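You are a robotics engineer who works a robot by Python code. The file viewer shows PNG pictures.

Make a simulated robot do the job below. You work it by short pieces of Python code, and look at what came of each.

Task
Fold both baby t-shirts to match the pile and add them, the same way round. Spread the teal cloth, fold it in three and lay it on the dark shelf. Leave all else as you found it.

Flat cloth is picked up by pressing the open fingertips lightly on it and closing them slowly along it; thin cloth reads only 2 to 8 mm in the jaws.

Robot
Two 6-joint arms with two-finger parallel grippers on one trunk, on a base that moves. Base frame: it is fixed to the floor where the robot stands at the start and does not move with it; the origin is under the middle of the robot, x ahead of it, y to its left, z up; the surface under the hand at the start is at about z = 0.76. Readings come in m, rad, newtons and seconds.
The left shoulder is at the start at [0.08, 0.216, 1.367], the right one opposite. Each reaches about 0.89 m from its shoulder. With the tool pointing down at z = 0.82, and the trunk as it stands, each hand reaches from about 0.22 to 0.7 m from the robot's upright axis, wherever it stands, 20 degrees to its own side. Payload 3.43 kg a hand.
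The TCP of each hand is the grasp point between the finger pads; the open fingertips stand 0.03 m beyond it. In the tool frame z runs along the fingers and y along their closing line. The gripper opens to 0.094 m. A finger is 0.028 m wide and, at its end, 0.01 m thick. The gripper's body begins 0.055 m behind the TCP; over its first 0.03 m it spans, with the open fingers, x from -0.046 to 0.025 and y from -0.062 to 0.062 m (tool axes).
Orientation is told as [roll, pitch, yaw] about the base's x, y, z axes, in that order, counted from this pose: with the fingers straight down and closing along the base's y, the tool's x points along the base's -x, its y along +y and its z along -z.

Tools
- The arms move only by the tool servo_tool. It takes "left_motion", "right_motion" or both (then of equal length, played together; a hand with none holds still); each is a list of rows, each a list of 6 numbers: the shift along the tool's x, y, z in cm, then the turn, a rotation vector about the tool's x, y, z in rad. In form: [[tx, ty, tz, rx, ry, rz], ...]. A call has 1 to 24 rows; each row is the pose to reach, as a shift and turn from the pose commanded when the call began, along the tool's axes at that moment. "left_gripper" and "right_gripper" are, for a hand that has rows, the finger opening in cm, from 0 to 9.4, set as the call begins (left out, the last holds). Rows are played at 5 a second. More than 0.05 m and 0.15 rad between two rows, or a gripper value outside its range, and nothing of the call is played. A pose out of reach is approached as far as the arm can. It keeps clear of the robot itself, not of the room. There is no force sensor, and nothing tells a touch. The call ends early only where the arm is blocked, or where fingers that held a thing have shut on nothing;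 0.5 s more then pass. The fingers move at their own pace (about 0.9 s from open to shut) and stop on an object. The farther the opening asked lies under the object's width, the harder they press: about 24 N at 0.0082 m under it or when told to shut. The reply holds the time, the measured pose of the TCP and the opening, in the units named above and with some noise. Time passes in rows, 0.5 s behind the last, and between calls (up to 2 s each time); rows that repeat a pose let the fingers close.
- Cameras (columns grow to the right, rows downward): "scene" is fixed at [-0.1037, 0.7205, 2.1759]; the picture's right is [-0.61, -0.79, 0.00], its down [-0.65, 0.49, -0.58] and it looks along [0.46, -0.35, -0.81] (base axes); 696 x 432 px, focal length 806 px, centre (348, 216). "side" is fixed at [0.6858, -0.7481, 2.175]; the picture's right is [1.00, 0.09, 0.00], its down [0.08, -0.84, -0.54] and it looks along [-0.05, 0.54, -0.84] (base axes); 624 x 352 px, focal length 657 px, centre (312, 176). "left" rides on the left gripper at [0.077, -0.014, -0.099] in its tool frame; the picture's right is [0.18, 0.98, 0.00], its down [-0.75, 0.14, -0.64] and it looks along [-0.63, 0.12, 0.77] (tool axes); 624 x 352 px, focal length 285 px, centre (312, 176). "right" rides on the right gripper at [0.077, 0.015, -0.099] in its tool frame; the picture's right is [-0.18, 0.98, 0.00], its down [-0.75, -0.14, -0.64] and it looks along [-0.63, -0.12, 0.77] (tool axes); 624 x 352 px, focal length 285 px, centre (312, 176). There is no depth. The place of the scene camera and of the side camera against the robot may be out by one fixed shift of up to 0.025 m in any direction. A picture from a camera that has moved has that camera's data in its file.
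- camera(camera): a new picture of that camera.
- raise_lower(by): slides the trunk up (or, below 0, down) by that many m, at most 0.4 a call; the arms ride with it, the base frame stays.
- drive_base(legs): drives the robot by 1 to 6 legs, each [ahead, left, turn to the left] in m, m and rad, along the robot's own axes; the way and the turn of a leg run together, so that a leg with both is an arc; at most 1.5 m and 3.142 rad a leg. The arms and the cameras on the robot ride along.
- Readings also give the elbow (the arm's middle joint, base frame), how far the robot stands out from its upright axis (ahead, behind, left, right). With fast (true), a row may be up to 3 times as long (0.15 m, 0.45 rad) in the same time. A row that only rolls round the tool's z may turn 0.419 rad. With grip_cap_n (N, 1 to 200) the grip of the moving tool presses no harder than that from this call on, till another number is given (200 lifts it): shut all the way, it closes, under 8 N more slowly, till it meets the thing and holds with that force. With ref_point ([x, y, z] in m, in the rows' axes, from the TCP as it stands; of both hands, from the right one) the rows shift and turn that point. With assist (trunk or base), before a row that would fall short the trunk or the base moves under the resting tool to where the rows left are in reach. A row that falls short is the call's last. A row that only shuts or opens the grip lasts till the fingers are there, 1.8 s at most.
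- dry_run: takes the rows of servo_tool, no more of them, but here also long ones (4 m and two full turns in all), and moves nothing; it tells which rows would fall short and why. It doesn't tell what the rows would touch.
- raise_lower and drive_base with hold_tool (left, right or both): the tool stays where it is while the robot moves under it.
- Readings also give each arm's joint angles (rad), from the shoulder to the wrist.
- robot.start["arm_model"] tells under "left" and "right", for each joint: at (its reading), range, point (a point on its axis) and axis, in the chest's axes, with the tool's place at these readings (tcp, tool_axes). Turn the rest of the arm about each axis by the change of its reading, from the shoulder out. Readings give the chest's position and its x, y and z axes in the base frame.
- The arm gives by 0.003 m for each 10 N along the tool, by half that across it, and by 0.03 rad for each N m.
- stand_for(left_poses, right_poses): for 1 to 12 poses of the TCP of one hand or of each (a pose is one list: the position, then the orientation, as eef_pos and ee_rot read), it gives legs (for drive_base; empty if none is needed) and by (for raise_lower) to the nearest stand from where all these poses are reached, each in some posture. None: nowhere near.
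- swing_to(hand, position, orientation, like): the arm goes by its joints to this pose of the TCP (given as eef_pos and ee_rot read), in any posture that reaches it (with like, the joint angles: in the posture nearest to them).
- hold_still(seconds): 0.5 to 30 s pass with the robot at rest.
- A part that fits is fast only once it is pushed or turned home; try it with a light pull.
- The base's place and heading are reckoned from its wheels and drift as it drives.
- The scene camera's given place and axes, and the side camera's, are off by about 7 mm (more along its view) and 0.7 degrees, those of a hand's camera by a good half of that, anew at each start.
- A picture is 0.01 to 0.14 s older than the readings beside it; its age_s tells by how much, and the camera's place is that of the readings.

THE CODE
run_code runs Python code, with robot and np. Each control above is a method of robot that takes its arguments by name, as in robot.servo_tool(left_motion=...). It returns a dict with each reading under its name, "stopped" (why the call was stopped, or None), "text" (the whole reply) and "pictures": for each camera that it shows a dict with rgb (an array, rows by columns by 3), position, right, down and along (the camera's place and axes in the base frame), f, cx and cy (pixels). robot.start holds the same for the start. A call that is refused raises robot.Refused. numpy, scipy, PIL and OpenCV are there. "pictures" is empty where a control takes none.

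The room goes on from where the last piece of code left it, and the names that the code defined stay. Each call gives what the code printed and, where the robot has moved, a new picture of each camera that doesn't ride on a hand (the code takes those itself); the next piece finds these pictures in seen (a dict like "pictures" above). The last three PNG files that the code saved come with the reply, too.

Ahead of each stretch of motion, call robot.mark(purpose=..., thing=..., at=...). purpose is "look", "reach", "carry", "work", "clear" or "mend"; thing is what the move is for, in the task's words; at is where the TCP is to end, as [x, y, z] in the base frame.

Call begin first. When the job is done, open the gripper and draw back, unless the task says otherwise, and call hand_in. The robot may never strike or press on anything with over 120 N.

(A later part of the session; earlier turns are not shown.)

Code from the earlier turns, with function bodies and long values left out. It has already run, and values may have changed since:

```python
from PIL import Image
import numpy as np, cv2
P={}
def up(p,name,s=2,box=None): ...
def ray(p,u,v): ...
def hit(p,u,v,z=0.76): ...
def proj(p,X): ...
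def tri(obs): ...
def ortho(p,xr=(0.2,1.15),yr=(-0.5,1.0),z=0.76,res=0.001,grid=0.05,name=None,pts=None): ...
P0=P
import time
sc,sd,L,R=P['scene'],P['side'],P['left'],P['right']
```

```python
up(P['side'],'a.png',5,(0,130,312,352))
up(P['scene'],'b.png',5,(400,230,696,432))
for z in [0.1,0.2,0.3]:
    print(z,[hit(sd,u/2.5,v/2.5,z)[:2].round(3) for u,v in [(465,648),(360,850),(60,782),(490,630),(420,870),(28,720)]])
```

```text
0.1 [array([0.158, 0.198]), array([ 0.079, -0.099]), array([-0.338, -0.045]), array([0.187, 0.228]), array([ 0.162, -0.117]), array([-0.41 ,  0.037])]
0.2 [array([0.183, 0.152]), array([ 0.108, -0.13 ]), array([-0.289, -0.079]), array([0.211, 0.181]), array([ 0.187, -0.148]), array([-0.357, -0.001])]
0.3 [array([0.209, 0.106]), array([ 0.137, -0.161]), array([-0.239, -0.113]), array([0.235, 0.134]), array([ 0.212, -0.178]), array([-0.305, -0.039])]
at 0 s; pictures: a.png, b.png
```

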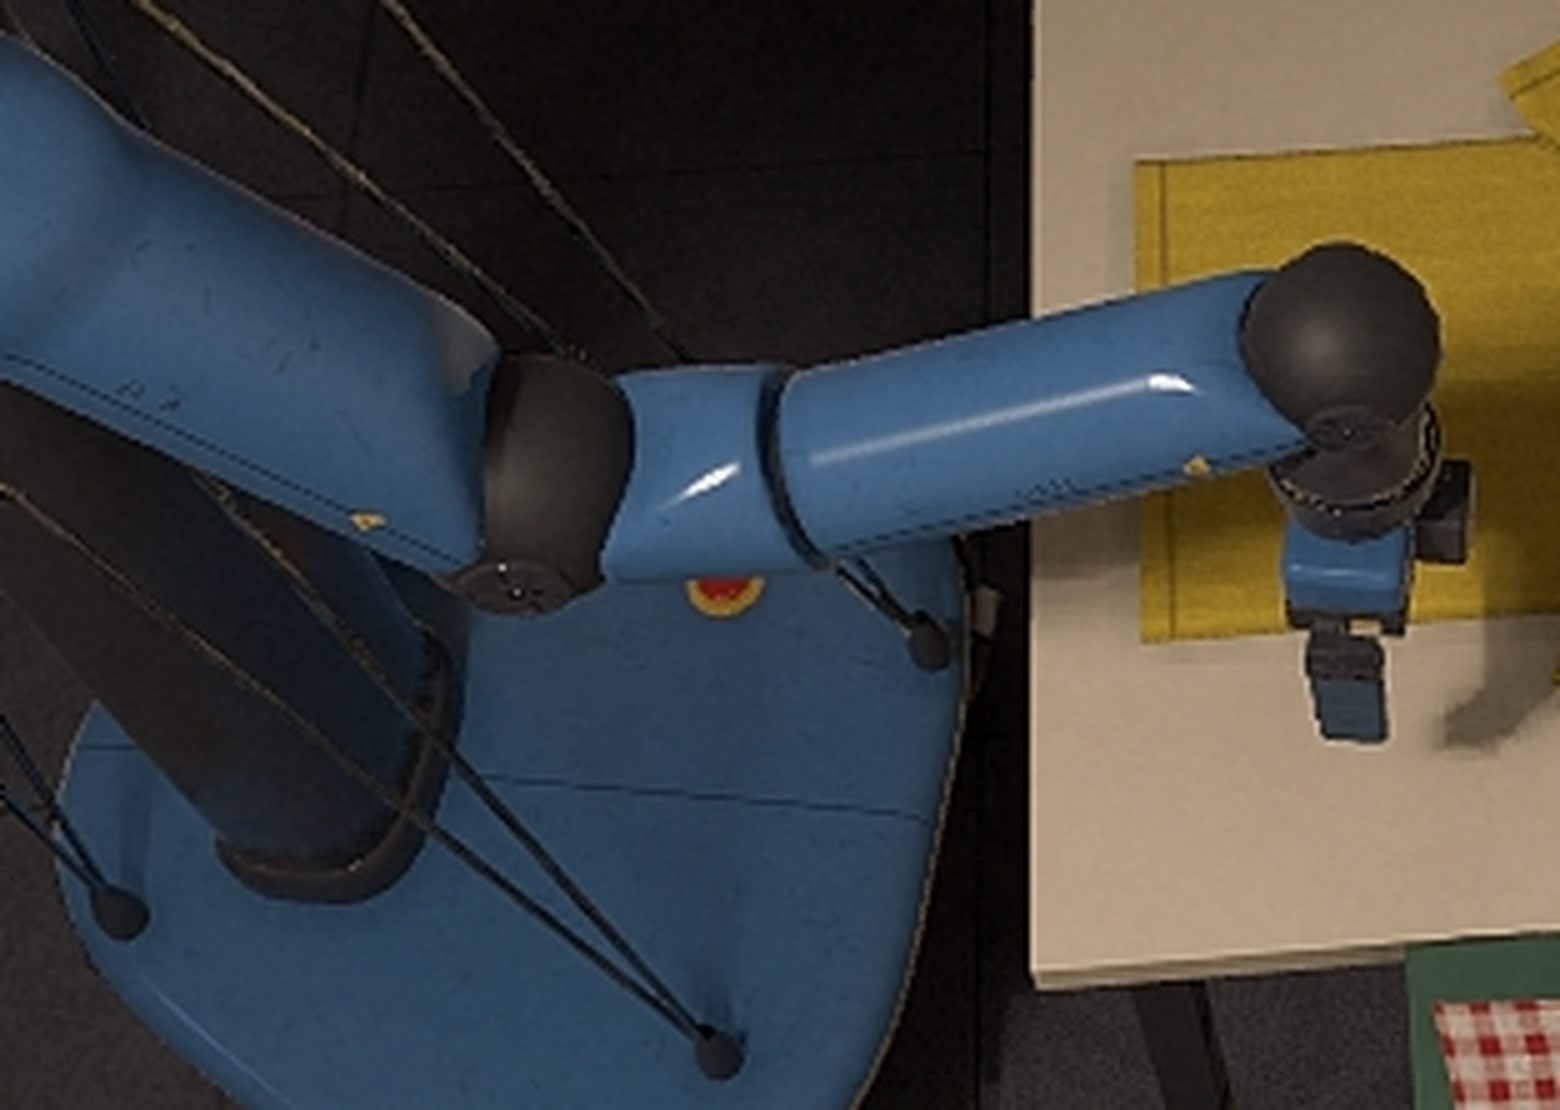

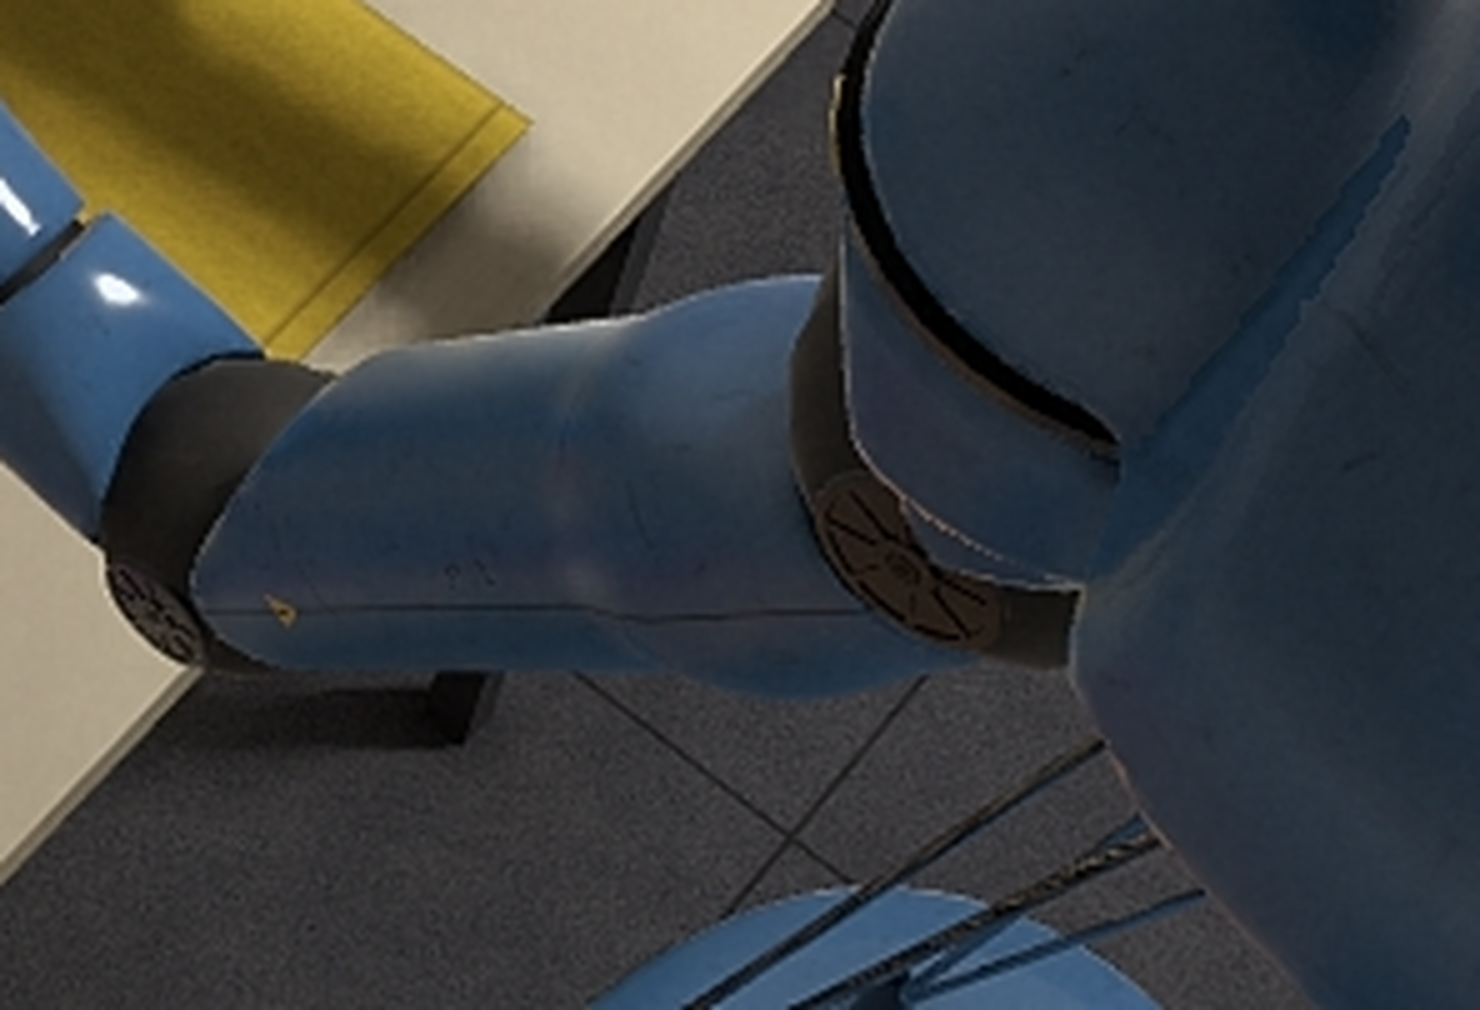

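```python
from scipy.spatial.transform import Rotation as Rot, Slerp
for z in [0.15,0.2,0.25]: print(z,hit(sd,930/5,130+820/5,z).round(3),hit(sd,500/5,130+778/5,z).round(3),hit(sd,965/5,130+600/5,z).round(3))
print('leg foot',hit(sc,400+465/5,230+743/5,0),hit(sc,400+430/5,230+715/5,0))
AM=robot.start['arm_model']
R0=np.diag([-1.,1.,-1.])
def rpy2R(r): return Rot.from_euler('xyz',r).as_matrix()@R0
def R2rpy(Rm): return Rot.from_matrix(Rm@R0.T).as_euler('xyz')
def rodr(a,t):
    a=np.asarray(a,float);n=np.linalg.norm(a)
    if n<1e-9: return np.eye(3)
    a=a/n;K=np.array([[0,-a[2],a[1]],[a[2],0,-a[0]],[-a[1],a[0],0]])
    return np.eye(3)+np.sin(t)*K+(1-np.cos(t))*K@K
def fk(h,q):
    m=AM[h];Rm=np.eye(3);t=np.zeros(3);pts=[];axs=[]
    for i in range(7):
        p=np.array(m['point'][i]);a=np.array(m['axis'][i])
        pts.append(Rm@p+t);axs.append(Rm@a)
        Ri=rodr(a,q[i]-m['at'][i])
        t=Rm@(p-Ri@p)+t;Rm=Rm@Ri
    return Rm@np.array(m['tcp'])+t, Rm@np.array(m['tool_axes']).T, np.array(pts),np.array(axs)
IDX=[0,1,3,4,5,6]
def ik(h,p,Rm,q0=None,it=60):
    q=np.array(AM[h]['at'] if q0 is None else q0,float);rg=np.array(AM[h]['range'])
    for k in range(it):
        pp,RR,pts,axs=fk(h,q)
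        e=np.r_[p-pp,0.3*Rot.from_matrix(Rm@RR.T).as_rotvec()]
        if np.linalg.norm(e)<2e-4: break
        J=np.array([np.r_[np.cross(axs[i],pp-pts[i]),0.3*axs[i]] for i in IDX]).T
        dq=J.T@np.linalg.solve(J@J.T+1e-4*np.eye(6),e)
        s=np.abs(dq).max()
        if s>0.4:dq*=0.4/s
        q[IDX]+=dq; q=np.clip(q,rg[:,0],rg[:,1])
    return q,np.linalg.norm(e)
def segd(p1,q1,p2,q2):
    d1=q1-p1;d2=q2-p2;r=p1-p2;a=d1@d1;e=d2@d2;f=d2@r
    if a<1e-12 and e<1e-12: return np.linalg.norm(r)
    if a<1e-12: s=0;t=np.clip(f/e,0,1)
    else:
        c=d1@r
        if e<1e-12: t=0;s=np.clip(-c/a,0,1)
        else:
            b=d1@d2;den=a*e-b*b
            s=np.clip((b*f-c*e)/den,0,1) if den>1e-12 else 0
            t=(b*s+f)/e
            if t<0:t=0;s=np.clip(-c/a,0,1)
            elif t>1:t=1;s=np.clip((b-c)/a,0,1)
    return np.linalg.norm(p1+d1*s-p2-d2*t)
def caps(h,q):
    p,Rm,pts,axs=fk(h,q);T=lambda *v:p+Rm@np.array(v)
    cy=-0.014 if h=='left' else 0.015
    return [('upper',pts[1],pts[3],0.06),('fore0',pts[3],pts[4],0.052),('fore',pts[4],pts[5],0.047),('wrist',pts[5],T(0,0,-0.12),0.046),
            ('body',T(-0.01,-0.04,-0.085),T(-0.01,0.04,-0.085),0.038),('cam',T(0.077,cy,-0.105),T(0.04,cy,-0.13),0.025),('fing',T(0,0,-0.05),T(0,0,0.015),0.022)]
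def armclear(ql,qr):
    best=(9,)
    for a in caps('left',ql):
        for b in caps('right',qr):
            d=segd(a[1],a[2],b[1],b[2])-a[3]-b[3]
            if d<best[0]:best=(round(d,3),a[0],b[0])
    return best
print(fk('left',AM['left']['at'])[:2])
print(armclear(AM['left']['at'],AM['right']['at']))
```

```text
0.15 [0.195 0.051 0.15 ] [-0.094  0.054  0.15 ] [0.188 0.211 0.15 ]
0.2 [0.207 0.031 0.2  ] [-0.075  0.034  0.2  ] [0.2   0.187 0.2  ]
0.25 [0.219 0.011 0.25 ] [-0.056  0.014  0.25 ] [0.212 0.164 0.25 ]
leg foot [ 0.41515353 -0.20681103  0.        ] [ 0.44034723 -0.20273939  0.        ]
(array([ 0.5718,  0.2827, -0.4117]), array([[-1.e+00,  2.e-04,  9.e-04],
       [ 2.e-04,  1.e+00, -2.e-04],
       [-9.e-04, -2.e-04, -1.e+00]]))
(np.float64(0.26), 'body', 'body')
at 0 s; pictures: none, as the robot has not moved
```

```python
from scipy.optimize import least_squares
OBS={ # name: (height offset over table or None, [(cam picture, camname,u,v)])
'hemR':(0.003,[(sc,'scene',506,254.8),(sd,'side',228.5,258.8)]),
'hemL':(0.003,[(sd,'side',226.8,162.2)]),
'slRt':(0.004,[(sc,'scene',434.4,165.6),(sd,'side',344,282.7),(R,'right',326.5,210)]),
'slRl':(0.004,[(sc,'scene',446.8,195.2),(sd,'side',311,266.3),(R,'right',347,148)]),
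'slLt':(0.004,[(sc,'scene',298.8,286.8),(sd,'side',326.2,129.8),(L,'left',308,112)]),
'slLl':(0.004,[(sc,'scene',340,293.2),(sd,'side',299.7,145.5),(L,'left',261.5,43.5)]),
'colR':(0.003,[(sc,'scene',352.8,187.2),(sd,'side',374.8,215),(L,'left',113,172.5)]),
'colL':(0.003,[(sd,'side',370,182.5),(R,'right',576.5,207.5)]),
'pitL':(0.003,[(sc,'scene',345.5,277.5),(sd,'side',307,157.5),(L,'left',227.5,58)]),
'pitR':(0.003,[(sc,'scene',432.4,200.8),(sd,'side',317,252.2),(R,'right',389.5,149)]),
'tealNL':(0.002,[(sc,'scene',361.6,168.1),(sd,'side',388,233.8),(L,'left',81,185)]),
'tealNR':(0.002,[(sc,'scene',410.2,132.6),(sd,'side',393,296)]),
'tabc':(0.0,[(sc,'scene',568.4,226),(sd,'side',206.5,324)]),
'check':(None,[(sc,'scene',425.4,117),(sd,'side',401.5,323)]),
'shelfc':(None,[(sc,'scene',454.4,1.3),(sd,'side',394,239.2)]),
'spoolO':(None,[(sc,'scene',394.5,83.2),(sd,'side',449.6,314.4)]),
'bobY':(None,[(sc,'scene',421.5,107.2),(sd,'side',410.2,324)]),
}
del OBS['check']
CAMS=['scene','side','left','right']
CAL={c:np.zeros(6) for c in CAMS}
def corr(p,c,cal=None):
    k=(cal or CAL)[c]; B=np.array([p['right'],p['down'],p['along']]).T
    B2=B@Rot.from_rotvec(k[3:]).as_matrix()
    q=dict(p); q['position']=p['position']+B@k[:3]; q['right'],q['down'],q['along']=B2.T
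    return q
def BA(OBS,zprior=(0.76,0.006)):
    names=list(OBS)
    X0=[]
    for n in names:
        h,ob=OBS[n]
        X0.append(hit(ob[0][0],ob[0][2],ob[0][3]) if h is not None else tri([(o[0],o[2],o[3]) for o in ob])[0])
    x0=np.r_[np.zeros(24),np.zeros(3),0.76,np.ravel(X0)]
    def f(x):
        cal={c:x[6*i:6*i+6].copy() for i,c in enumerate(CAMS)};sh=x[24:27];zt=x[27];X=x[28:].reshape(-1,3);r=[]
        for i,c in enumerate(CAMS):
            s=[.005,.005,.009,.008,.008,.008] if i<2 else [.0025,.0025,.004,.0045,.0045,.0045]
            r+=list(x[6*i:6*i+6]/s)
            if i<2: cal[c][:3]+=np.array([P0[c]['right'],P0[c]['down'],P0[c]['along']])@sh
        r+=list(sh/0.012); r.append((zt-zprior[0])/zprior[1])
        for n,Xi in zip(names,X):
            h,ob=OBS[n]
            if h is not None: r.append((Xi[2]-zt-h)/0.0015)
            for p,c,u,v in ob: r+=list((proj(corr(p,c,cal),Xi)-[u,v])/0.7)
        f.cal=cal
        return np.array(r)
    s=least_squares(f,x0,loss='soft_l1');f(s.x)
    return f.cal,s.x[27],dict(zip(names,s.x[28:].reshape(-1,3))),s
CAL,ZT,PT,s=BA(OBS)
print(ZT,s.cost,s.x[24:27]);print({c:CAL[c].round(4) for c in CAL})
TH=np.radians(10)
def uv(p): return np.array([p[0]*np.cos(TH)+p[1]*np.sin(TH),-p[0]*np.sin(TH)+p[1]*np.cos(TH)])
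for n in PT: print(n,PT[n].round(4),uv(PT[n]).round(4))
```

```text
0.7583187261947707 9.051876832653901 [0.00646948 0.00113544 0.00200225]
{'scene': array([-0.0047, -0.0057, -0.0038,  0.0067, -0.0039, -0.004 ]), 'side': array([ 0.0077, -0.001 ,  0.0028, -0.0082,  0.004 ,  0.0048]), 'left': array([-0.0003, -0.0005, -0.0069,  0.0006, -0.0026,  0.0003]), 'right': array([ 0.0007,  0.0003,  0.0029, -0.0001, -0.0005,  0.    ])}
hemR [ 0.4415 -0.1029  0.7611] [ 0.4169 -0.178 ]
hemL [0.3944 0.1661 0.7613] [0.4172 0.0951]
slRt [ 0.716  -0.1402  0.7624] [ 0.6807 -0.2624]
slRl [ 0.636  -0.1079  0.7622] [ 0.6076 -0.2167]
slLt [0.6417 0.2901 0.7624] [0.6823 0.1742]
slLl [0.5776 0.2326 0.7629] [0.6092 0.1287]
colR [0.7802 0.0455 0.7607] [ 0.7763 -0.0907]
colL [0.7645 0.1373 0.7615] [0.7767 0.0025]
pitL [0.5988 0.1994 0.7612] [0.6243 0.0924]
pitR [ 0.645  -0.0689  0.7616] [ 0.6233 -0.1798]
tealNL [ 0.813  -0.0046  0.7604] [ 0.7998 -0.1457]
tealNR [ 0.8288 -0.1622  0.7602] [ 0.788  -0.3037]
tabc [ 0.4159 -0.2638  0.758 ] [ 0.3638 -0.332 ]
shelfc [ 0.7918 -0.2145  1.1434] [ 0.7426 -0.3487]
spoolO [ 0.9493 -0.21    0.7981] [ 0.8984 -0.3716]
bobY [ 0.8674 -0.2291  0.771 ] [ 0.8145 -0.3762]
at 0 s; pictures: none, as the robot has not moved
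```

```python
U=np.array([np.cos(TH),np.sin(TH),0]);V=np.array([-np.sin(TH),np.cos(TH),0]);Z=np.array([0,0,1.])
def W(u,v,z): return u*U+v*V+z*Z
def uvz(p): return np.r_[uv(p),p[2]].round(4)
def orthoT(p,ur=(0.3,1.0),vr=(-0.4,0.65),z=0.76,res=0.00075,grid=0.05,name=None,pts=None,gain=1.0):
    q=dict(p);M=np.array([U,V,Z])
    for k in ['position','right','down','along']: q[k]=M@p[k]
    if gain!=1: q['rgb']=np.clip(p['rgb'].astype(float)*gain,0,255).astype(np.uint8)
    return ortho(q,ur,vr,z,res,grid,name,pts)
scC,sdC,LC,RC=[corr(P0[c],c) for c in CAMS]
for nm,ob in {'collarR':[(scC,200+487/8,340+258/8),(sdC,200+683/8,20+412/8),(LC,1050/2,64/2)],
           'nearR':[(scC,200+1103/8,340+628/8),(sdC,200+215/8,20+490/8)],
           'shoulderR':[(scC,200+650/8,340+205/8),(sdC,200+648/8,20+445/8),(LC,985/2,20/2)]}.items():
    X,r=tri(ob);print(nm,uvz(X),r)
a=[orthoT(p,(0.3,0.65),(0.22,0.6),z=0.79,res=0.0007,gain=1.5) for p in (scC,sdC,LC)]
Image.fromarray(np.hstack(a)).save('a.png')
up(L,'b.png',8,(470,0,624,50))
```

```text
collarR [0.5893 0.3642 0.7886] [0.001  0.0022 0.0017]
nearR [0.423  0.3355 0.7961] [0.0029 0.0029]
shoulderR [0.5718 0.331  0.7991] [0.0039 0.0082 0.0079]
at 0 s; pictures: a.png, b.png
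```

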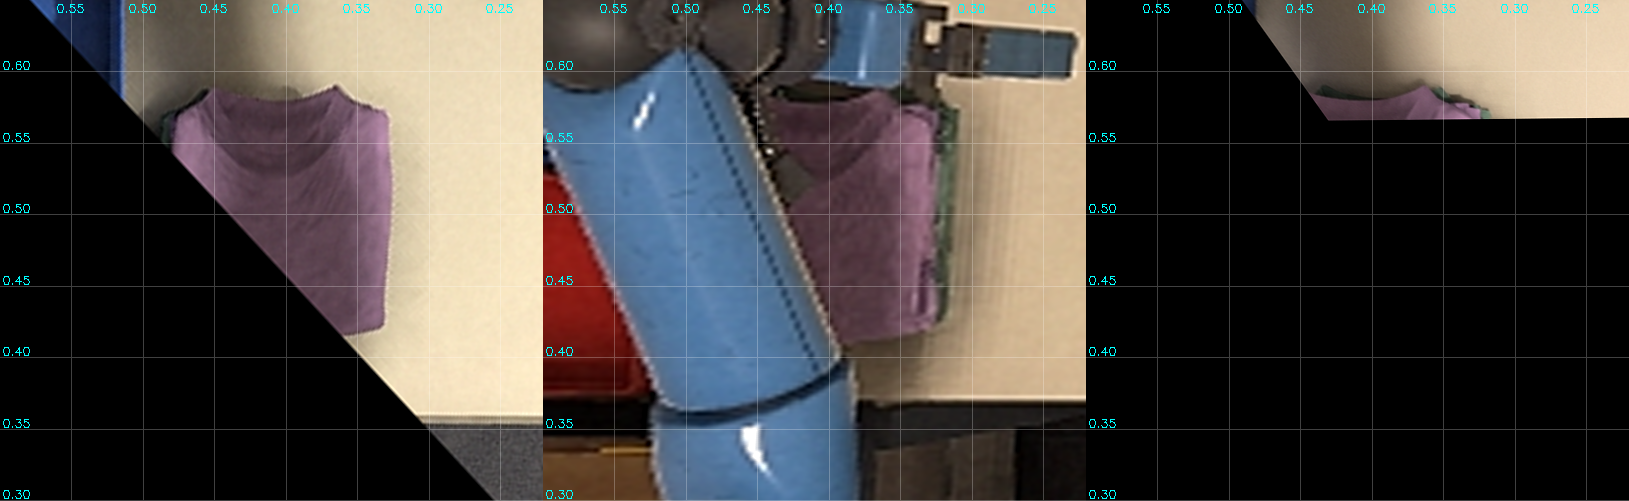

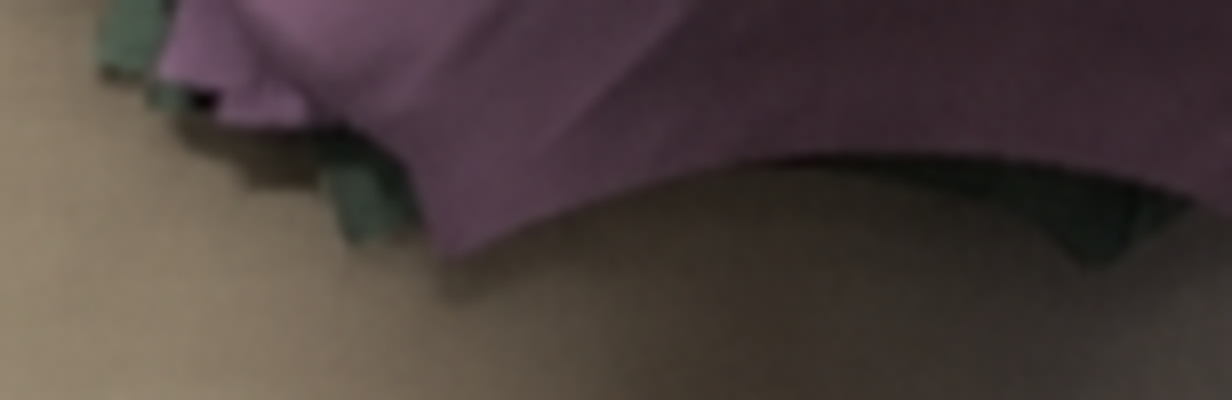

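```python
def tool(yaw=0,side=0,fwd=0):
    """table frame. yaw: about vertical (deg). side: wrist leans to +v (left). fwd: fingers point forward (+u)."""
    Rt=Rot.from_euler('z',TH).as_matrix()
    return Rt@Rot.from_euler('x',-side,degrees=True).as_matrix()@Rot.from_euler('y',-fwd,degrees=True).as_matrix()@Rot.from_euler('z',yaw,degrees=True).as_matrix()@R0
print(tool(0,30,0)[:,2]@V, tool(0,0,30)[:,2]@U)
def solve(h,tip,Rm,st,q0=None):
    ub,vb,hd,zc=st
    c=W(ub,vb,zc);Rc=Rot.from_euler('z',TH+np.radians(hd)).as_matrix()
    p=tip-0.03*Rm[:,2]
    return ik(h,Rc.T@(p-c),Rc.T@Rm,q0)
vc=-0.0425
def foldposes(sg,tilt=30,fn=10,ff=10):
    out=[]
    for a in [0,0.5,1]:
        hem=W(0.44,vc+sg*(0.125-0.085*a),ZT+0.04*np.sin(np.pi*a)+0.01*a)
        sl=W(0.667,vc+sg*(0.195-0.215*a),ZT+0.08*np.sin(np.pi*a)+0.01*a)
        out.append(((hem,tool(0,-sg*tilt*a,fn)),(sl,tool(0,-sg*tilt*a,ff))))
    return out
def evalst(st,sg,far,**k):
    near='left' if far=='right' else 'right';cl=9;q={'left':None,'right':None};mj=9
    for hp,sp in foldposes(sg,**k):
        q[near],e1=solve(near,*hp,st,q[near]);q[far],e2=solve(far,*sp,st,q[far])
        if max(e1,e2)>1e-3: return -1
        cl=min(cl,armclear(q['left'],q['right'])[0])
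    return cl
t0=time.time();res=[]
for ub in [0.05,0.15]:
  for vb in [-0.05,0.03,0.1]:
    for hd in [-30,-10,0,10,30]:
      for zc in [1.37,1.45]:
        st=(ub,vb,hd,zc)
        r=[evalst(st,sg,far) for sg in (1,-1) for far in ('left','right')]
        res.append((min(max(r[:2]),max(r[2:])),st,np.round(r,3)))
res.sort(key=lambda x:-x[0])
for r in res[:15]:print(r)
print(time.time()-t0)
```

```text
-0.49999999999999994 0.49999999999999994
(np.float64(-0.01), (0.15, 0.03, -30, 1.37), array([-0.01 , -1.   ,  0.021, -1.   ]))
(np.float64(-0.021), (0.15, -0.05, 0, 1.37), array([-0.021, -1.   ,  0.001, -0.013]))
(np.float64(-0.021), (0.15, -0.05, 10, 1.37), array([-1.   ,  0.004, -1.   , -0.021]))
(np.float64(-0.031), (0.15, -0.05, -10, 1.37), array([-0.031, -1.   , -0.005, -1.   ]))
(np.float64(-0.039), (0.15, -0.05, 30, 1.45), array([-1.   , -0.006, -1.   , -0.039]))
(np.float64(-0.042), (0.15, 0.03, 10, 1.45), array([-1.   , -0.016, -1.   , -0.042]))
(np.float64(-0.045), (0.15, -0.05, -30, 1.45), array([-0.045, -1.   , -0.014, -1.   ]))
(np.float64(-0.05), (0.15, 0.03, -10, 1.37), array([ 0.017, -0.028, -1.   , -0.05 ]))
(np.float64(-0.052), (0.05, -0.05, 30, 1.37), array([-1.   , -0.028, -1.   , -0.052]))
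(np.float64(-0.059), (0.15, -0.05, 30, 1.37), array([-1.   , -0.025, -1.   , -0.059]))
(np.float64(-0.059), (0.15, 0.03, 0, 1.37), array([-1.   , -0.034, -1.   , -0.059]))
(np.float64(-0.061), (0.05, -0.05, -30, 1.37), array([-0.061, -1.   , -0.036, -1.   ]))
(np.float64(-0.061), (0.05, 0.03, 10, 1.37), array([-1.   , -0.038, -1.   , -0.061]))
(np.float64(-0.071), (0.15, -0.05, -30, 1.37), array([-0.071, -1.   , -0.036, -1.   ]))
(np.float64(-0.072), (0.05, 0.1, 0, 1.37), array([-1.   , -0.057, -1.   , -0.072]))
5.119408130645752
at 0 s; pictures: none, as the robot has not moved
```

```python
def foldposes(sg,tn=30,tf=15,fn=15,ff=15):
    out=[]
    for a in [0,0.5,1]:
        hem=W(0.44,vc+sg*(0.125-0.085*a),ZT+0.04*np.sin(np.pi*a)+0.01*a)
        sl=W(0.667,vc+sg*(0.195-0.215*a),ZT+0.08*np.sin(np.pi*a)+0.01*a)
        out.append(((hem,tool(0,-sg*tn*a,fn)),(sl,tool(0,-sg*tf*a,ff))))
    return out
t0=time.time();res=[]
for ub in [0.1,0.17]:
  for vb in [-0.05,0.03,0.09]:
    for hd in [-35,-20,-10,0,15]:
      for zc in [1.22,1.3,1.37]:
       for fn in [0,15]:
        st=(ub,vb,hd,zc)
        r=[evalst(st,sg,far,fn=fn) for sg in (1,-1) for far in ('left','right')]
        res.append((min(max(r[:2]),max(r[2:])),st,fn,np.round(r,3)))
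res.sort(key=lambda x:-x[0])
for r in res[:20]:print(r)
print(time.time()-t0)
```

```text
(np.float64(0.03), (0.17, 0.09, -35, 1.37), 15, array([ 0.03 , -1.   ,  0.046, -0.058]))
(np.float64(0.022), (0.17, 0.03, -10, 1.37), 15, array([ 0.022, -0.048,  0.025, -0.053]))
(np.float64(0.018), (0.1, 0.09, -35, 1.37), 15, array([ 0.018, -1.   ,  0.022, -1.   ]))
(np.float64(0.018), (0.17, 0.09, -20, 1.3), 15, array([ 0.018, -1.   ,  0.054, -0.077]))
(np.float64(0.012), (0.17, 0.03, -20, 1.37), 15, array([ 0.012, -0.047,  0.023, -0.048]))
(np.float64(0.011), (0.17, 0.09, -35, 1.3), 15, array([ 0.011, -1.   ,  0.049, -0.076]))
(np.float64(0.007), (0.17, 0.09, -35, 1.37), 0, array([ 0.019, -1.   ,  0.007, -0.057]))
(np.float64(-0.003), (0.17, 0.03, -10, 1.3), 15, array([-0.003, -1.   ,  0.028, -0.051]))
(np.float64(-0.006), (0.1, 0.09, -35, 1.3), 15, array([-0.006, -1.   ,  0.025, -0.063]))
(np.float64(-0.007), (0.17, 0.03, -20, 1.3), 15, array([-0.007, -1.   ,  0.027, -0.047]))
(np.float64(-0.007), (0.17, 0.03, -10, 1.37), 0, array([ 0.013, -1.   , -0.007, -0.041]))
(np.float64(-0.008), (0.17, 0.03, -20, 1.37), 0, array([ 0.006, -1.   , -0.008, -0.038]))
(np.float64(-0.009), (0.1, 0.09, -35, 1.37), 0, array([ 0.01 , -1.   , -0.009, -1.   ]))
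(np.float64(-0.011), (0.1, 0.09, -35, 1.3), 0, array([-0.011, -1.   , -0.006, -0.055]))
(np.float64(-0.011), (0.17, -0.05, 0, 1.37), 15, array([-0.02 , -0.007, -0.015, -0.011]))
(np.float64(-0.017), (0.1, 0.03, -20, 1.3), 15, array([-0.017, -1.   ,  0.008, -0.045]))
(np.float64(-0.017), (0.17, -0.05, 0, 1.37), 0, array([-0.017, -0.03 , -0.035, -0.01 ]))
(np.float64(-0.018), (0.17, 0.03, -35, 1.37), 0, array([-0.017, -1.   , -0.018, -0.038]))
(np.float64(-0.019), (0.1, -0.05, 0, 1.37), 0, array([-0.019, -1.   , -1.   , -0.013]))
(np.float64(-0.021), (0.17, 0.03, -35, 1.3), 15, array([-0.021, -1.   ,  0.014, -0.048]))
15.200696229934692
at 0 s; pictures: none, as the robot has not moved
```

```python
def caps(h,q):
    p,Rm,pts,axs=fk(h,q);T=lambda *v:p+Rm@np.array(v)
    cy=-0.014 if h=='left' else 0.015
    return [('upper',pts[1],pts[3],0.055),('fore0',pts[3],pts[4],0.047),('fore',pts[4],pts[5],0.04),('wrist',pts[5],T(0,0,-0.12),0.042),
            ('body',T(-0.01,-0.035,-0.085),T(-0.01,0.035,-0.085),0.038),('cam',T(0.077,cy,-0.105),T(0.04,cy,-0.13),0.025),('fing',T(0,0,-0.05),T(0,0,0.015),0.022)]
def foldposes(sg,tn=35,tf=25,fn=15,ff=15):
    out=[]
    for a in [0,0.25,0.5,0.75,1]:
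        hem=W(0.44,vc+sg*(0.125-0.085*a),ZT+0.04*np.sin(np.pi*a)+0.01*a)
        sl=W(0.667,vc+sg*(0.195-0.215*a),ZT+0.08*np.sin(np.pi*a)+0.01*a)
        b=min(1,2*a)
        out.append(((hem,tool(0,-sg*tn*a,fn*b)),(sl,tool(0,-sg*tf*a,ff*b))))
    return out
res=[]
for ub in [0.15,0.19]:
  for vb in [0.04,0.07,0.1]:
    for hd in [-25,-18,-10,0]:
      for zc in [1.3,1.335,1.367]:
        st=(ub,vb,hd,zc)
        r=[evalst(st,sg,'left') for sg in (1,-1)]
        res.append((min(r),st,np.round(r,3)))
res.sort(key=lambda x:-x[0])
for r in res[:12]:print(r)
print('dark leg foot',uvz(hit(sdC,210/5,605/5,0)), 'skirting',uvz(hit(sdC,600/5,545/5,0)),uvz(hit(sdC,990/5,520/5,0)))
```

```text
(np.float64(0.042), (0.19, 0.1, -25, 1.335), array([0.042, 0.074]))
(np.float64(0.035), (0.19, 0.07, -25, 1.367), array([0.035, 0.059]))
(np.float64(0.032), (0.19, 0.07, -18, 1.335), array([0.032, 0.061]))
(np.float64(0.031), (0.19, 0.07, -25, 1.335), array([0.031, 0.058]))
(np.float64(0.025), (0.19, 0.04, -18, 1.367), array([0.025, 0.045]))
(np.float64(0.021), (0.15, 0.07, -25, 1.335), array([0.021, 0.045]))
(np.float64(0.021), (0.19, 0.04, -18, 1.335), array([0.021, 0.044]))
(np.float64(0.02), (0.15, 0.1, -25, 1.3), array([0.02 , 0.062]))
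(np.float64(0.02), (0.19, 0.07, -18, 1.3), array([0.02 , 0.063]))
(np.float64(0.015), (0.19, 0.04, -25, 1.335), array([0.015, 0.039]))
(np.float64(0.015), (0.19, 0.04, -25, 1.367), array([0.015, 0.04 ]))
(np.float64(0.013), (0.15, 0.04, -18, 1.335), array([0.013, 0.032]))
dark leg foot [-0.4127  0.8773  0.    ] skirting [-0.0961  0.9126  0.    ] [0.2286 0.9111 0.    ]
at 0 s; pictures: none, as the robot has not moved
```

```python
from scipy.interpolate import PchipInterpolator
HS=['left','right'];CMD={};LAST={}
def readings(n=3):
    rs=[robot.camera(camera='side') for _ in range(n)]
    LAST.update(rs[-1]);return rs
def sync(hs=HS,n=3):
    rs=readings(n)
    for h in hs:
        CMD[h]=(np.mean([r[h+'_eef_pos'] for r in rs],0),Rot.from_matrix([rpy2R(r[h+'_ee_rot']) for r in rs]).mean().as_matrix())
def tipof(h,r=None):
    if r is None: p,Rm=CMD[h]
    else: p,Rm=np.array(r[h+'_eef_pos']),rpy2R(r[h+'_ee_rot'])
    return p+0.03*Rm[:,2],Rm
def path(h,wps,start=None):
    """wps: [(row number, tip position, R)] -> list of (tip,R) per row, smooth through the waypoints"""
    p0,Ra=start or tipof(h)
    ts=[0]+[w[0] for w in wps];ps=np.array([p0]+[w[1] for w in wps]);Rs=[Ra]+[w[2] for w in wps]
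    rv=[np.zeros(3)]
    for a,b in zip(Rs[:-1],Rs[1:]): rv.append(rv[-1]+Rot.from_matrix(b@a.T).as_rotvec())
    T=np.array([-1]+ts+[ts[-1]+1.]);pad=lambda a:np.vstack([a[:1],a,a[-1:]])
    Mt=np.array([U,V,Z])
    fp=PchipInterpolator(T,pad(ps@Mt.T))
    ang=np.r_[0,np.cumsum([np.linalg.norm(b-a)+1e-7 for a,b in zip(rv[:-1],rv[1:])])]
    fa=PchipInterpolator(T,pad(ang[:,None]));sl=Slerp(ang,Rot.from_matrix(Rs))
    return [(fp(k)@Mt,sl(np.clip(fa(k)[0],0,ang[-1])).as_matrix()) for k in range(1,int(ts[-1])+1)]
def torows(h,poses,base=None):
    p0,Ra=base or CMD[h];rows=[]
    for tip,Rm in poses:
        p=tip-0.03*Rm[:,2]
        rows.append([float(x) for x in np.r_[100*Ra.T@(p-p0),Rot.from_matrix(Ra.T@Rm).as_rotvec()]])
    return rows
def stance(r=None):
    r=r or LAST;c=np.array(r['chest position']);hd=np.degrees(r['robot x, y, heading'][2]-TH)
    return (*uv(c),hd,c[2])
SHELF=(0.7426,1.118,1.145)
def check(Lp=None,Rp=None,st=None,verbose=True):
    st=st or stance();q={h:np.array(LAST[h+'_joint angles']) for h in HS};n=len(Lp or Rp);out=[]
    c=W(st[0],st[1],st[3]);Rc=Rot.from_euler('z',TH+np.radians(st[2])).as_matrix()
    for i in range(n):
        e={};sh=9
        for h,ps in (('left',Lp),('right',Rp)):
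            if ps: q[h],e[h]=solve(h,*ps[i],st,q[h])
            for nm,a,b,r in caps(h,q[h]):
                for t in np.linspace(0,1,5):
                    X=uvz(c+Rc@(a+(b-a)*t))
                    sh=min(sh,np.linalg.norm([max(0,SHELF[0]-X[0]),max(0,-0.35-X[1]),max(0,SHELF[1]-X[2],X[2]-SHELF[2])])-r)
        out.append((max(e.values()),armclear(q['left'],q['right']),sh,q['left'].copy(),q['right'].copy()))
    if verbose:
        bad=[(i,round(o[0],3)) for i,o in enumerate(out) if o[0]>1e-3]
        i=int(np.argmin([o[1][0] for o in out]))
        print('ik bad',bad,'| arm clear',i,out[i][1],'| shelf',round(min(o[2] for o in out),3),'| end q',out[-1][3].round(2),out[-1][4].round(2))
    return out
def report(r):
    LAST.update(r)
    for h in HS:
        t,Rm=tipof(h,r);print(h,'tip',uvz(t),'err mm',((t-tipof(h)[0])@np.array([U,V,Z]).T*1000).round(1),'gap',r[h+'_finger_gap'])
    print('t',r['t'],'stopped',r['stopped'],'stance',np.round(stance(),3))
def go(Lp=None,Rp=None,lg=None,rg=None,dry=False,quiet=False,**kw):
    n=len(Lp or Rp);assert not(Lp and Rp) or len(Lp)==len(Rp)
    nch=int(np.ceil(n/24));sz=int(np.ceil(n/nch))
    base=dict(CMD)
    for s0 in range(0,n,sz):
        a=dict(kw)
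        for h,ps,g in (('left',Lp,lg),('right',Rp,rg)):
            if ps:
                a[h+'_motion']=torows(h,ps[s0:s0+sz])
                if g is not None and s0==0 and not dry:a[h+'_gripper']=g
        if dry:
            r=robot.dry_run(**{k:v for k,v in a.items() if k.endswith('motion')});print(r['text'][:700]);continue
        r=robot.servo_tool(**a)
        for h,ps in (('left',Lp),('right',Rp)):
            if ps: t,Rm=ps[s0:s0+sz][-1];CMD[h]=(t-0.03*Rm[:,2],Rm)
        if r['stopped']:
            print('STOPPED',r['text']);break
    if not dry:
        if quiet: LAST.update(r)
        else: report(r)
    return r
def mark(p,t,at): robot.mark(purpose=p,thing=t,at=[float(x) for x in at])
def cam(c):
    r=robot.camera(camera=c);LAST.update(r);return corr(r['pictures'][c],c)
def relpose(tip,Rm,st_to,st_now):
    def TT(st): return W(st[0],st[1],st[3]),Rot.from_euler('z',TH+np.radians(st[2])).as_matrix()
    c1,R1=TT(st_to);c0,Rn=TT(st_now);M=Rn@R1.T
    return c0+M@(tip-c1),M@Rm
def leg(st_to,st_now=None):
    s0=st_now or stance();d=W(st_to[0]-s0[0],st_to[1]-s0[1],0);h0=TH+np.radians(s0[2]);dh=np.radians(st_to[2]-s0[2])
    d=Rot.from_euler('z',-h0).apply(d)[:2]
    if abs(dh)>1e-6:
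        A=np.array([[np.sin(dh),-(1-np.cos(dh))],[1-np.cos(dh),np.sin(dh)]])/dh;d=np.linalg.solve(A,d)
    return [float(d[0]),float(d[1]),float(dh)]
sync();print(stance(),CMD)
ST1=(0.185,0.09,-22,1.367)
preL=(W(0.667,0.15,0.85),tool());preR=(W(0.44,0.06,0.83),tool())
check([preL],[preR],ST1)
print(leg(ST1))
a=relpose(*preL,ST1,stance());b=relpose(*preR,ST1,stance());print(a[0],b[0])
Lp=path('left',[(10,*a)]);Rp=path('right',[(10,*b)])
check(Lp,Rp);go(Lp,Rp,dry=True);
```

```text
Traceback (most recent call last):
  File "code12", line 93, in <module>
    sync();print(stance(),CMD)
    ~~~~^^
  File "code12", line 10, in sync
    CMD[h]=(np.mean([r[h+'_eef_pos'] for r in rs],0),Rot.from_matrix([rpy2R(r[h+'_ee_rot']) for r in rs]).mean().as_matrix())
                     ~^^^^^^^^^^^^^^
KeyError: 'left_eef_pos'
at 0 s; pictures: none, as the robot has not moved
```

```python
r=robot.camera(camera='side');print(r.keys(),r['text'])
r=robot.dry_run(left_motion=[[0,0,1,0,0,0]]);print(r.keys(),r['text'])
print([x for x in dir(robot) if not x.startswith('_')])
```

```text
dict_keys(['stopped', 'text', 'taken', 'pictures']) taken
dict_keys(['stopped', 'text', 'every row is in reach', 'pictures']) every row is in reach
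['Refused', 'start']
at 0 s; pictures: scene, side
```

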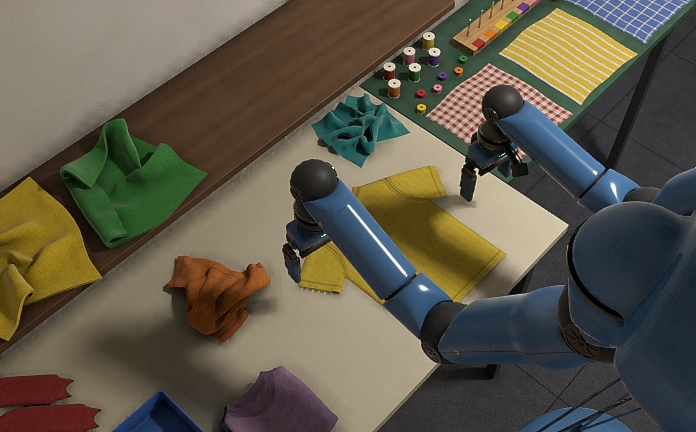

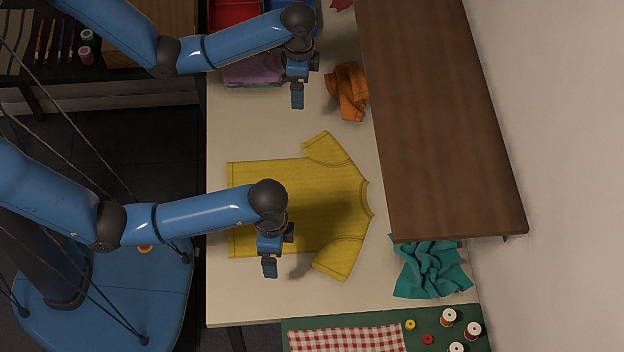

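```python
LAST.update({k:v for k,v in robot.start.items() if k!='pictures'})
def sync(hs=HS):
    for h in hs: CMD[h]=(np.array(LAST[h+'_eef_pos']),rpy2R(LAST[h+'_ee_rot']))
def cam(c):
    r=robot.camera(camera=c);return corr(r['pictures'][c],c)
sync()
for h in HS: CMD[h]=(np.array(AM[h]['tcp'])+LAST['chest position'],R0.copy())
print(stance(),CMD)
ST1=(0.185,0.09,-22,1.367)
preL=(W(0.667,0.15,0.85),tool());preR=(W(0.44,0.06,0.83),tool())
check([preL],[preR],ST1)
print(leg(ST1))
a=relpose(*preL,ST1,stance());b=relpose(*preR,ST1,stance());print(a[0],b[0])
Lp=path('left',[(10,*a)]);Rp=path('right',[(10,*b)])
check(Lp,Rp);go(Lp,Rp,dry=True);
```

```text
(np.float64(0.00039392310120488325), np.float64(-6.945927106677214e-05), np.float64(-10.171887338539246), np.float64(1.3672)) {'left': (array([0.5722, 0.2827, 0.9555]), array([[-1.,  0.,  0.],
       [ 0.,  1.,  0.],
       [ 0.,  0., -1.]])), 'right': (array([ 0.5547, -0.1265,  0.89  ]), array([[-1.,  0.,  0.],
       [ 0.,  1.,  0.],
       [ 0.,  0., -1.]]))}
ik bad [] | arm clear 0 (np.float64(0.052), 'fore0', 'body') | shelf 0.04 | end q [ 0.06 -0.    0.    1.94  0.   -1.94  0.32] [-1.04 -0.06  0.    1.94  0.   -1.88  0.65]
[0.15269286968333676, 0.13793824891388945, -0.20643951023931956]
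[0.42553289 0.23491707 0.8502    ] [0.24827209 0.06696585 0.8302    ]
ik bad [(0, np.float64(0.002)), (1, np.float64(0.003)), (2, np.float64(0.004)), (3, np.float64(0.003))] | arm clear 9 (np.float64(0.052), 'fore0', 'body') | shelf 0.092 | end q [ 0.06 -0.    0.    1.94  0.   -1.94  0.32] [-1.04 -0.06  0.    1.94  0.   -1.88  0.65]
every row is in reach
at 0 s; pictures: scene, side
```

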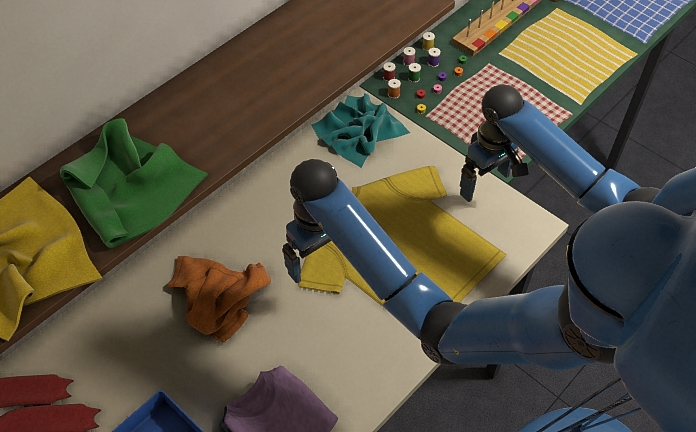

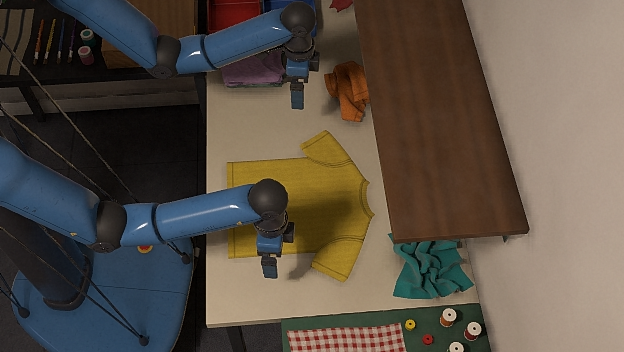

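```python
preL=(W(0.667,0.155,0.835),tool());preR=(W(0.44,-0.02,0.825),tool())
s0=np.array(stance())
for a in [0,0.5,1]: check([preL],[preR],tuple(s0+(np.array(ST1)-s0)*a))
Lp=path('left',[(8,*preL)]);Rp=path('right',[(8,*preR)])
o=check(Lp,Rp)
mark('reach','yellow baby t-shirt, left sleeve and hem',preL[0]+0.03*Z)
r=go(Lp,Rp,lg=4.2,rg=4.0)
L1,R1=cam('left'),cam('right');sc1,sd1=cam('scene'),cam('side')
r=robot.drive_base(legs=[leg(ST1)],hold_tool='both');report(r);print(r['text'])
L2,R2=cam('left'),cam('right')
up(np.vstack([np.hstack([L1['rgb'],R1['rgb']]),np.hstack([L2['rgb'],R2['rgb']])]),'a.png',1.5)
```

```text
ik bad [] | arm clear 0 (np.float64(0.103), 'fore0', 'wrist') | shelf 0.048 | end q [ 0.1   0.59  0.    1.04 -0.   -1.63  0.08] [-0.65  0.27  0.    1.52  0.   -1.79  0.48]
ik bad [] | arm clear 0 (np.float64(0.106), 'fore0', 'body') | shelf 0.048 | end q [ 0.11  0.26  0.    1.57 -0.   -1.82  0.17] [-0.74  0.05  0.    1.81  0.   -1.85  0.46]
ik bad [] | arm clear 0 (np.float64(0.128), 'cam', 'body') | shelf 0.048 | end q [ 0.07 -0.02  0.    1.91  0.   -1.89  0.31] [-0.81 -0.18  0.    2.04  0.   -1.86  0.43]
ik bad [] | arm clear 7 (np.float64(0.103), 'fore0', 'wrist') | shelf 0.048 | end q [ 0.1   0.59  0.    1.04 -0.   -1.63  0.08] [-0.65  0.27  0.    1.52  0.   -1.79  0.48]
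left tip [0.6669 0.1546 0.8343] err mm [-0.1 -0.4 -0.7] gap 0.0418
right tip [ 0.4398 -0.0199  0.8247] err mm [-0.2  0.1 -0.3] gap 0.0403
t 2.1 stopped None stance [  0.     -0.    -10.172   1.367]
left tip [0.6646 0.1498 0.8345] err mm [-2.4 -5.2 -0.5] gap 0.0418
right tip [ 0.4368 -0.0243  0.8247] err mm [-3.2 -4.3 -0.3] gap 0.0403
t 7.0 stopped None stance [  0.182   0.087 -21.86    1.367]
t: 7.0
left_eef_pos: [0.6285, 0.2629, 0.8645]
left_ee_rot: [0.0, 0.0, 0.173]
left_finger_gap: 0.0418
left_joint angles: [0.07, -0.014, 0.0, 1.908, 0.0, -1.892, 0.314]
left_elbow: [0.318, 0.307, 1.004]
right_eef_pos: [0.4344, 0.0519, 0.8547]
right_ee_rot: [0.0, 0.002, 0.168]
right_finger_gap: 0.0403
right_joint angles: [-0.81, -0.176, 0.0, 2.04, 0.0, -1.864, 0.433]
right_elbow: [0.174, -0.126, 1.004]
trunk travel left (down, up): [-0.699, 0.141]
robot x, y, heading: [0.1622, 0.1195, -0.207]
stands out: [0.47, 0.4, 0.38, 0.37]
chest position: [0.1641, 0.1174, 1.3671]
chest axes: [[0.978, -0.2088, -0.0003], [0.2088, 0.978, -0.0003], [0.0004, 0.0002, 1.0]]
at 7 s; pictures: scene, side, a.png
```

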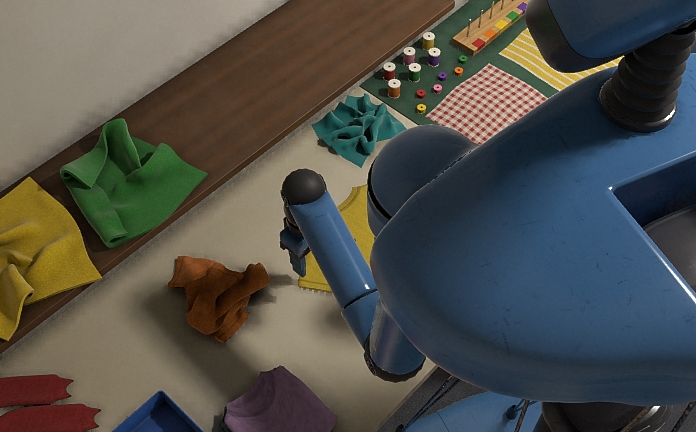

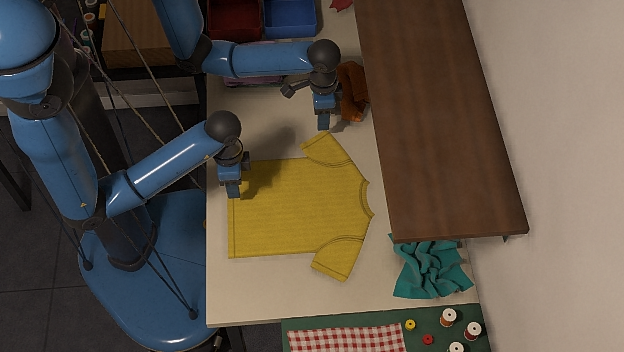

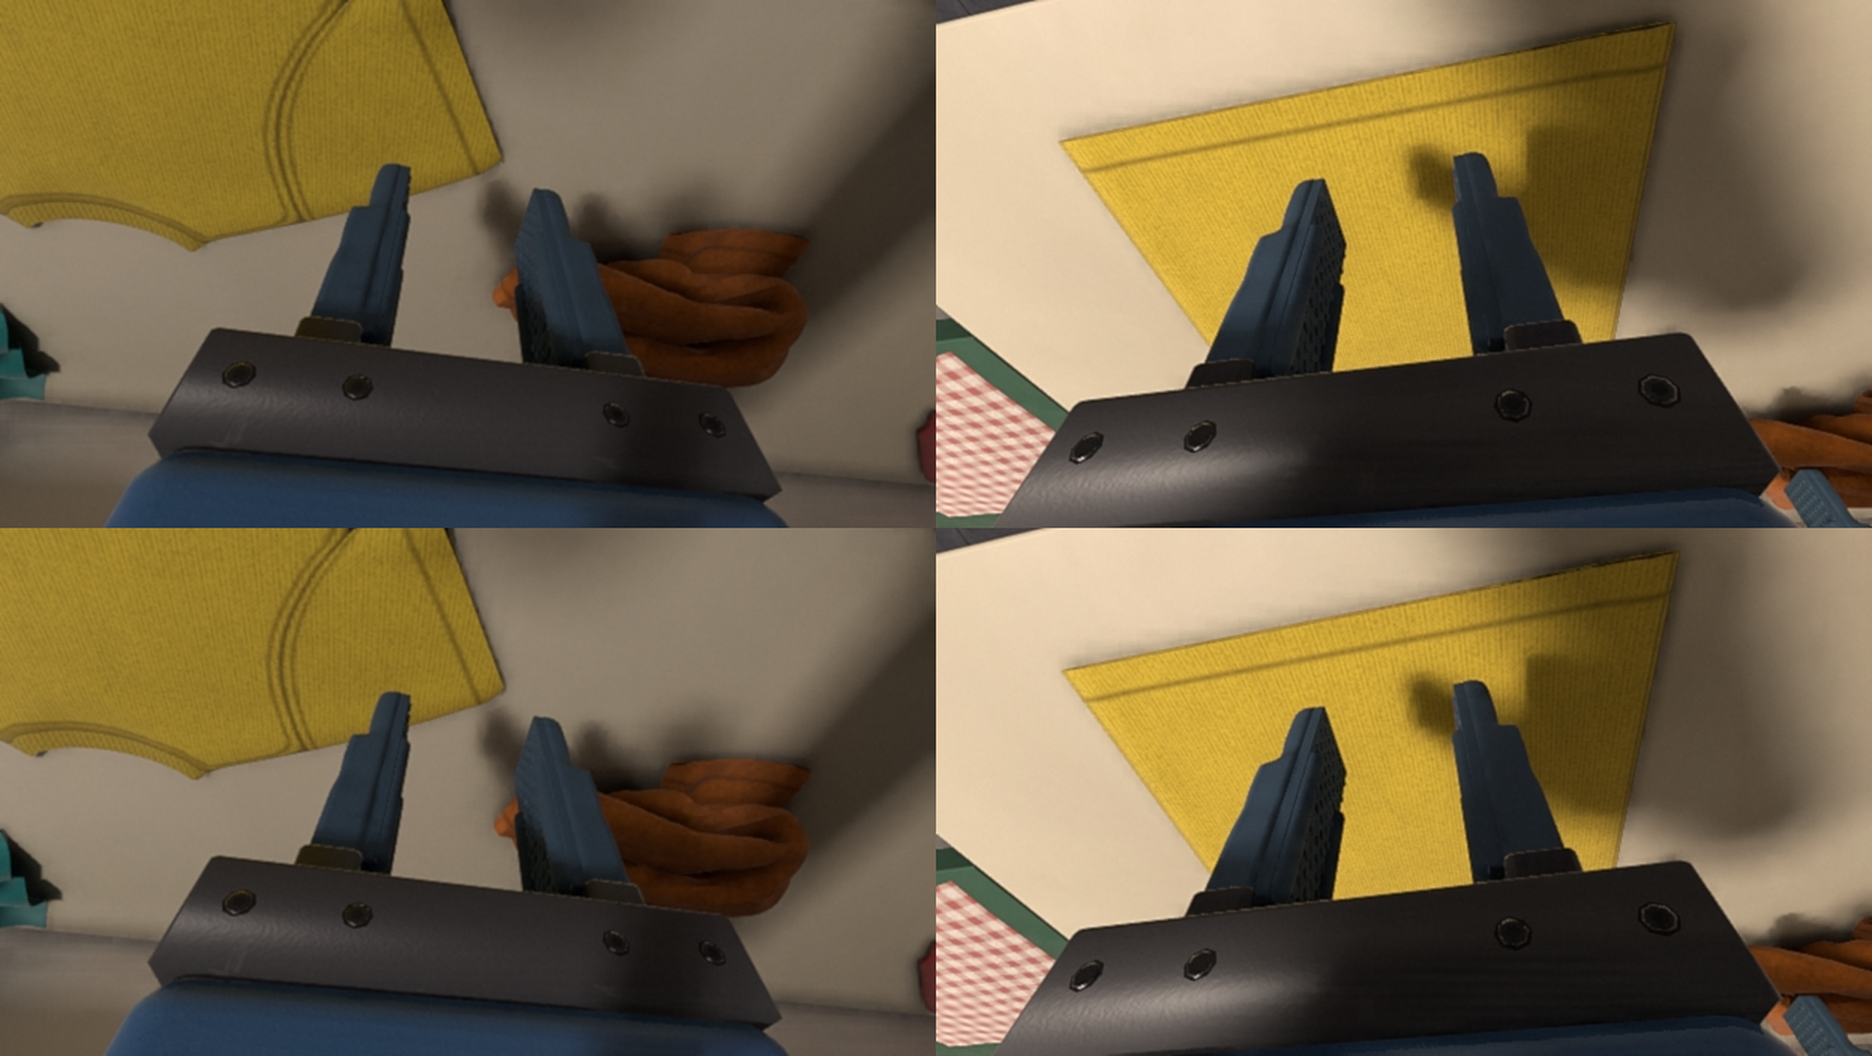

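```python
def raw(p,c):
    k=CAL[c];B2=np.array([p['right'],p['down'],p['along']]).T;B=B2@Rot.from_rotvec(k[3:]).as_matrix().T
    q=dict(p);q['position']=p['position']-B@k[:3];q['right'],q['down'],q['along']=B.T;return q
L1r,R1r,L2r,R2r=raw(L1,'left'),raw(R1,'right'),raw(L2,'left'),raw(R2,'right')
def crops(items,name,half=12,s=12):
    ims=[]
    for p,u,v in items:
        u0,v0=int(round(u))-half,int(round(v))-half
        im=np.array(Image.fromarray(p['rgb']).crop((u0,v0,u0+2*half,v0+2*half)).resize((2*half*s,2*half*s),Image.BICUBIC))
        cv2.drawMarker(im,(int((u-u0)*s),int((v-v0)*s)),(255,0,0),cv2.MARKER_CROSS,14,1);ims.append(im)
    while len(ims)%5: ims.append(np.zeros_like(ims[0]))
    Image.fromarray(np.vstack([np.hstack(ims[i:i+5]) for i in range(0,len(ims),5)])).save(name)
it=[(L1,503/1.5,161/1.5),(L1,193/1.5,251/1.5),(L1,33/1.5,228/1.5),(R1,(1060-936)/1.5,141/1.5),(R1,(1675-936)/1.5,22/1.5),
    (L2,505/1.5,(689-528)/1.5),(L2,198/1.5,(779-528)/1.5),(L2,38/1.5,(756-528)/1.5),(R2,(1063-936)/1.5,(670-528)/1.5),(R2,(1679-936)/1.5,(551-528)/1.5)]
crops(it,'a.png')
for p,u,v in it: print(uvz(hit(p,u,v,ZT+0.003)))
```

```text
[0.6829 0.1755 0.7613]
[0.7769 0.0012 0.7613]
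[ 0.776  -0.0882  0.7613]
[ 0.4173 -0.1797  0.7613]
[0.4192 0.0916 0.7613]
[0.6806 0.1716 0.7613]
[ 0.7743 -0.0011  0.7613]
[ 0.7734 -0.0909  0.7613]
[ 0.4146 -0.1825  0.7613]
[0.4174 0.0894 0.7613]
at 7 s; pictures: a.png
```

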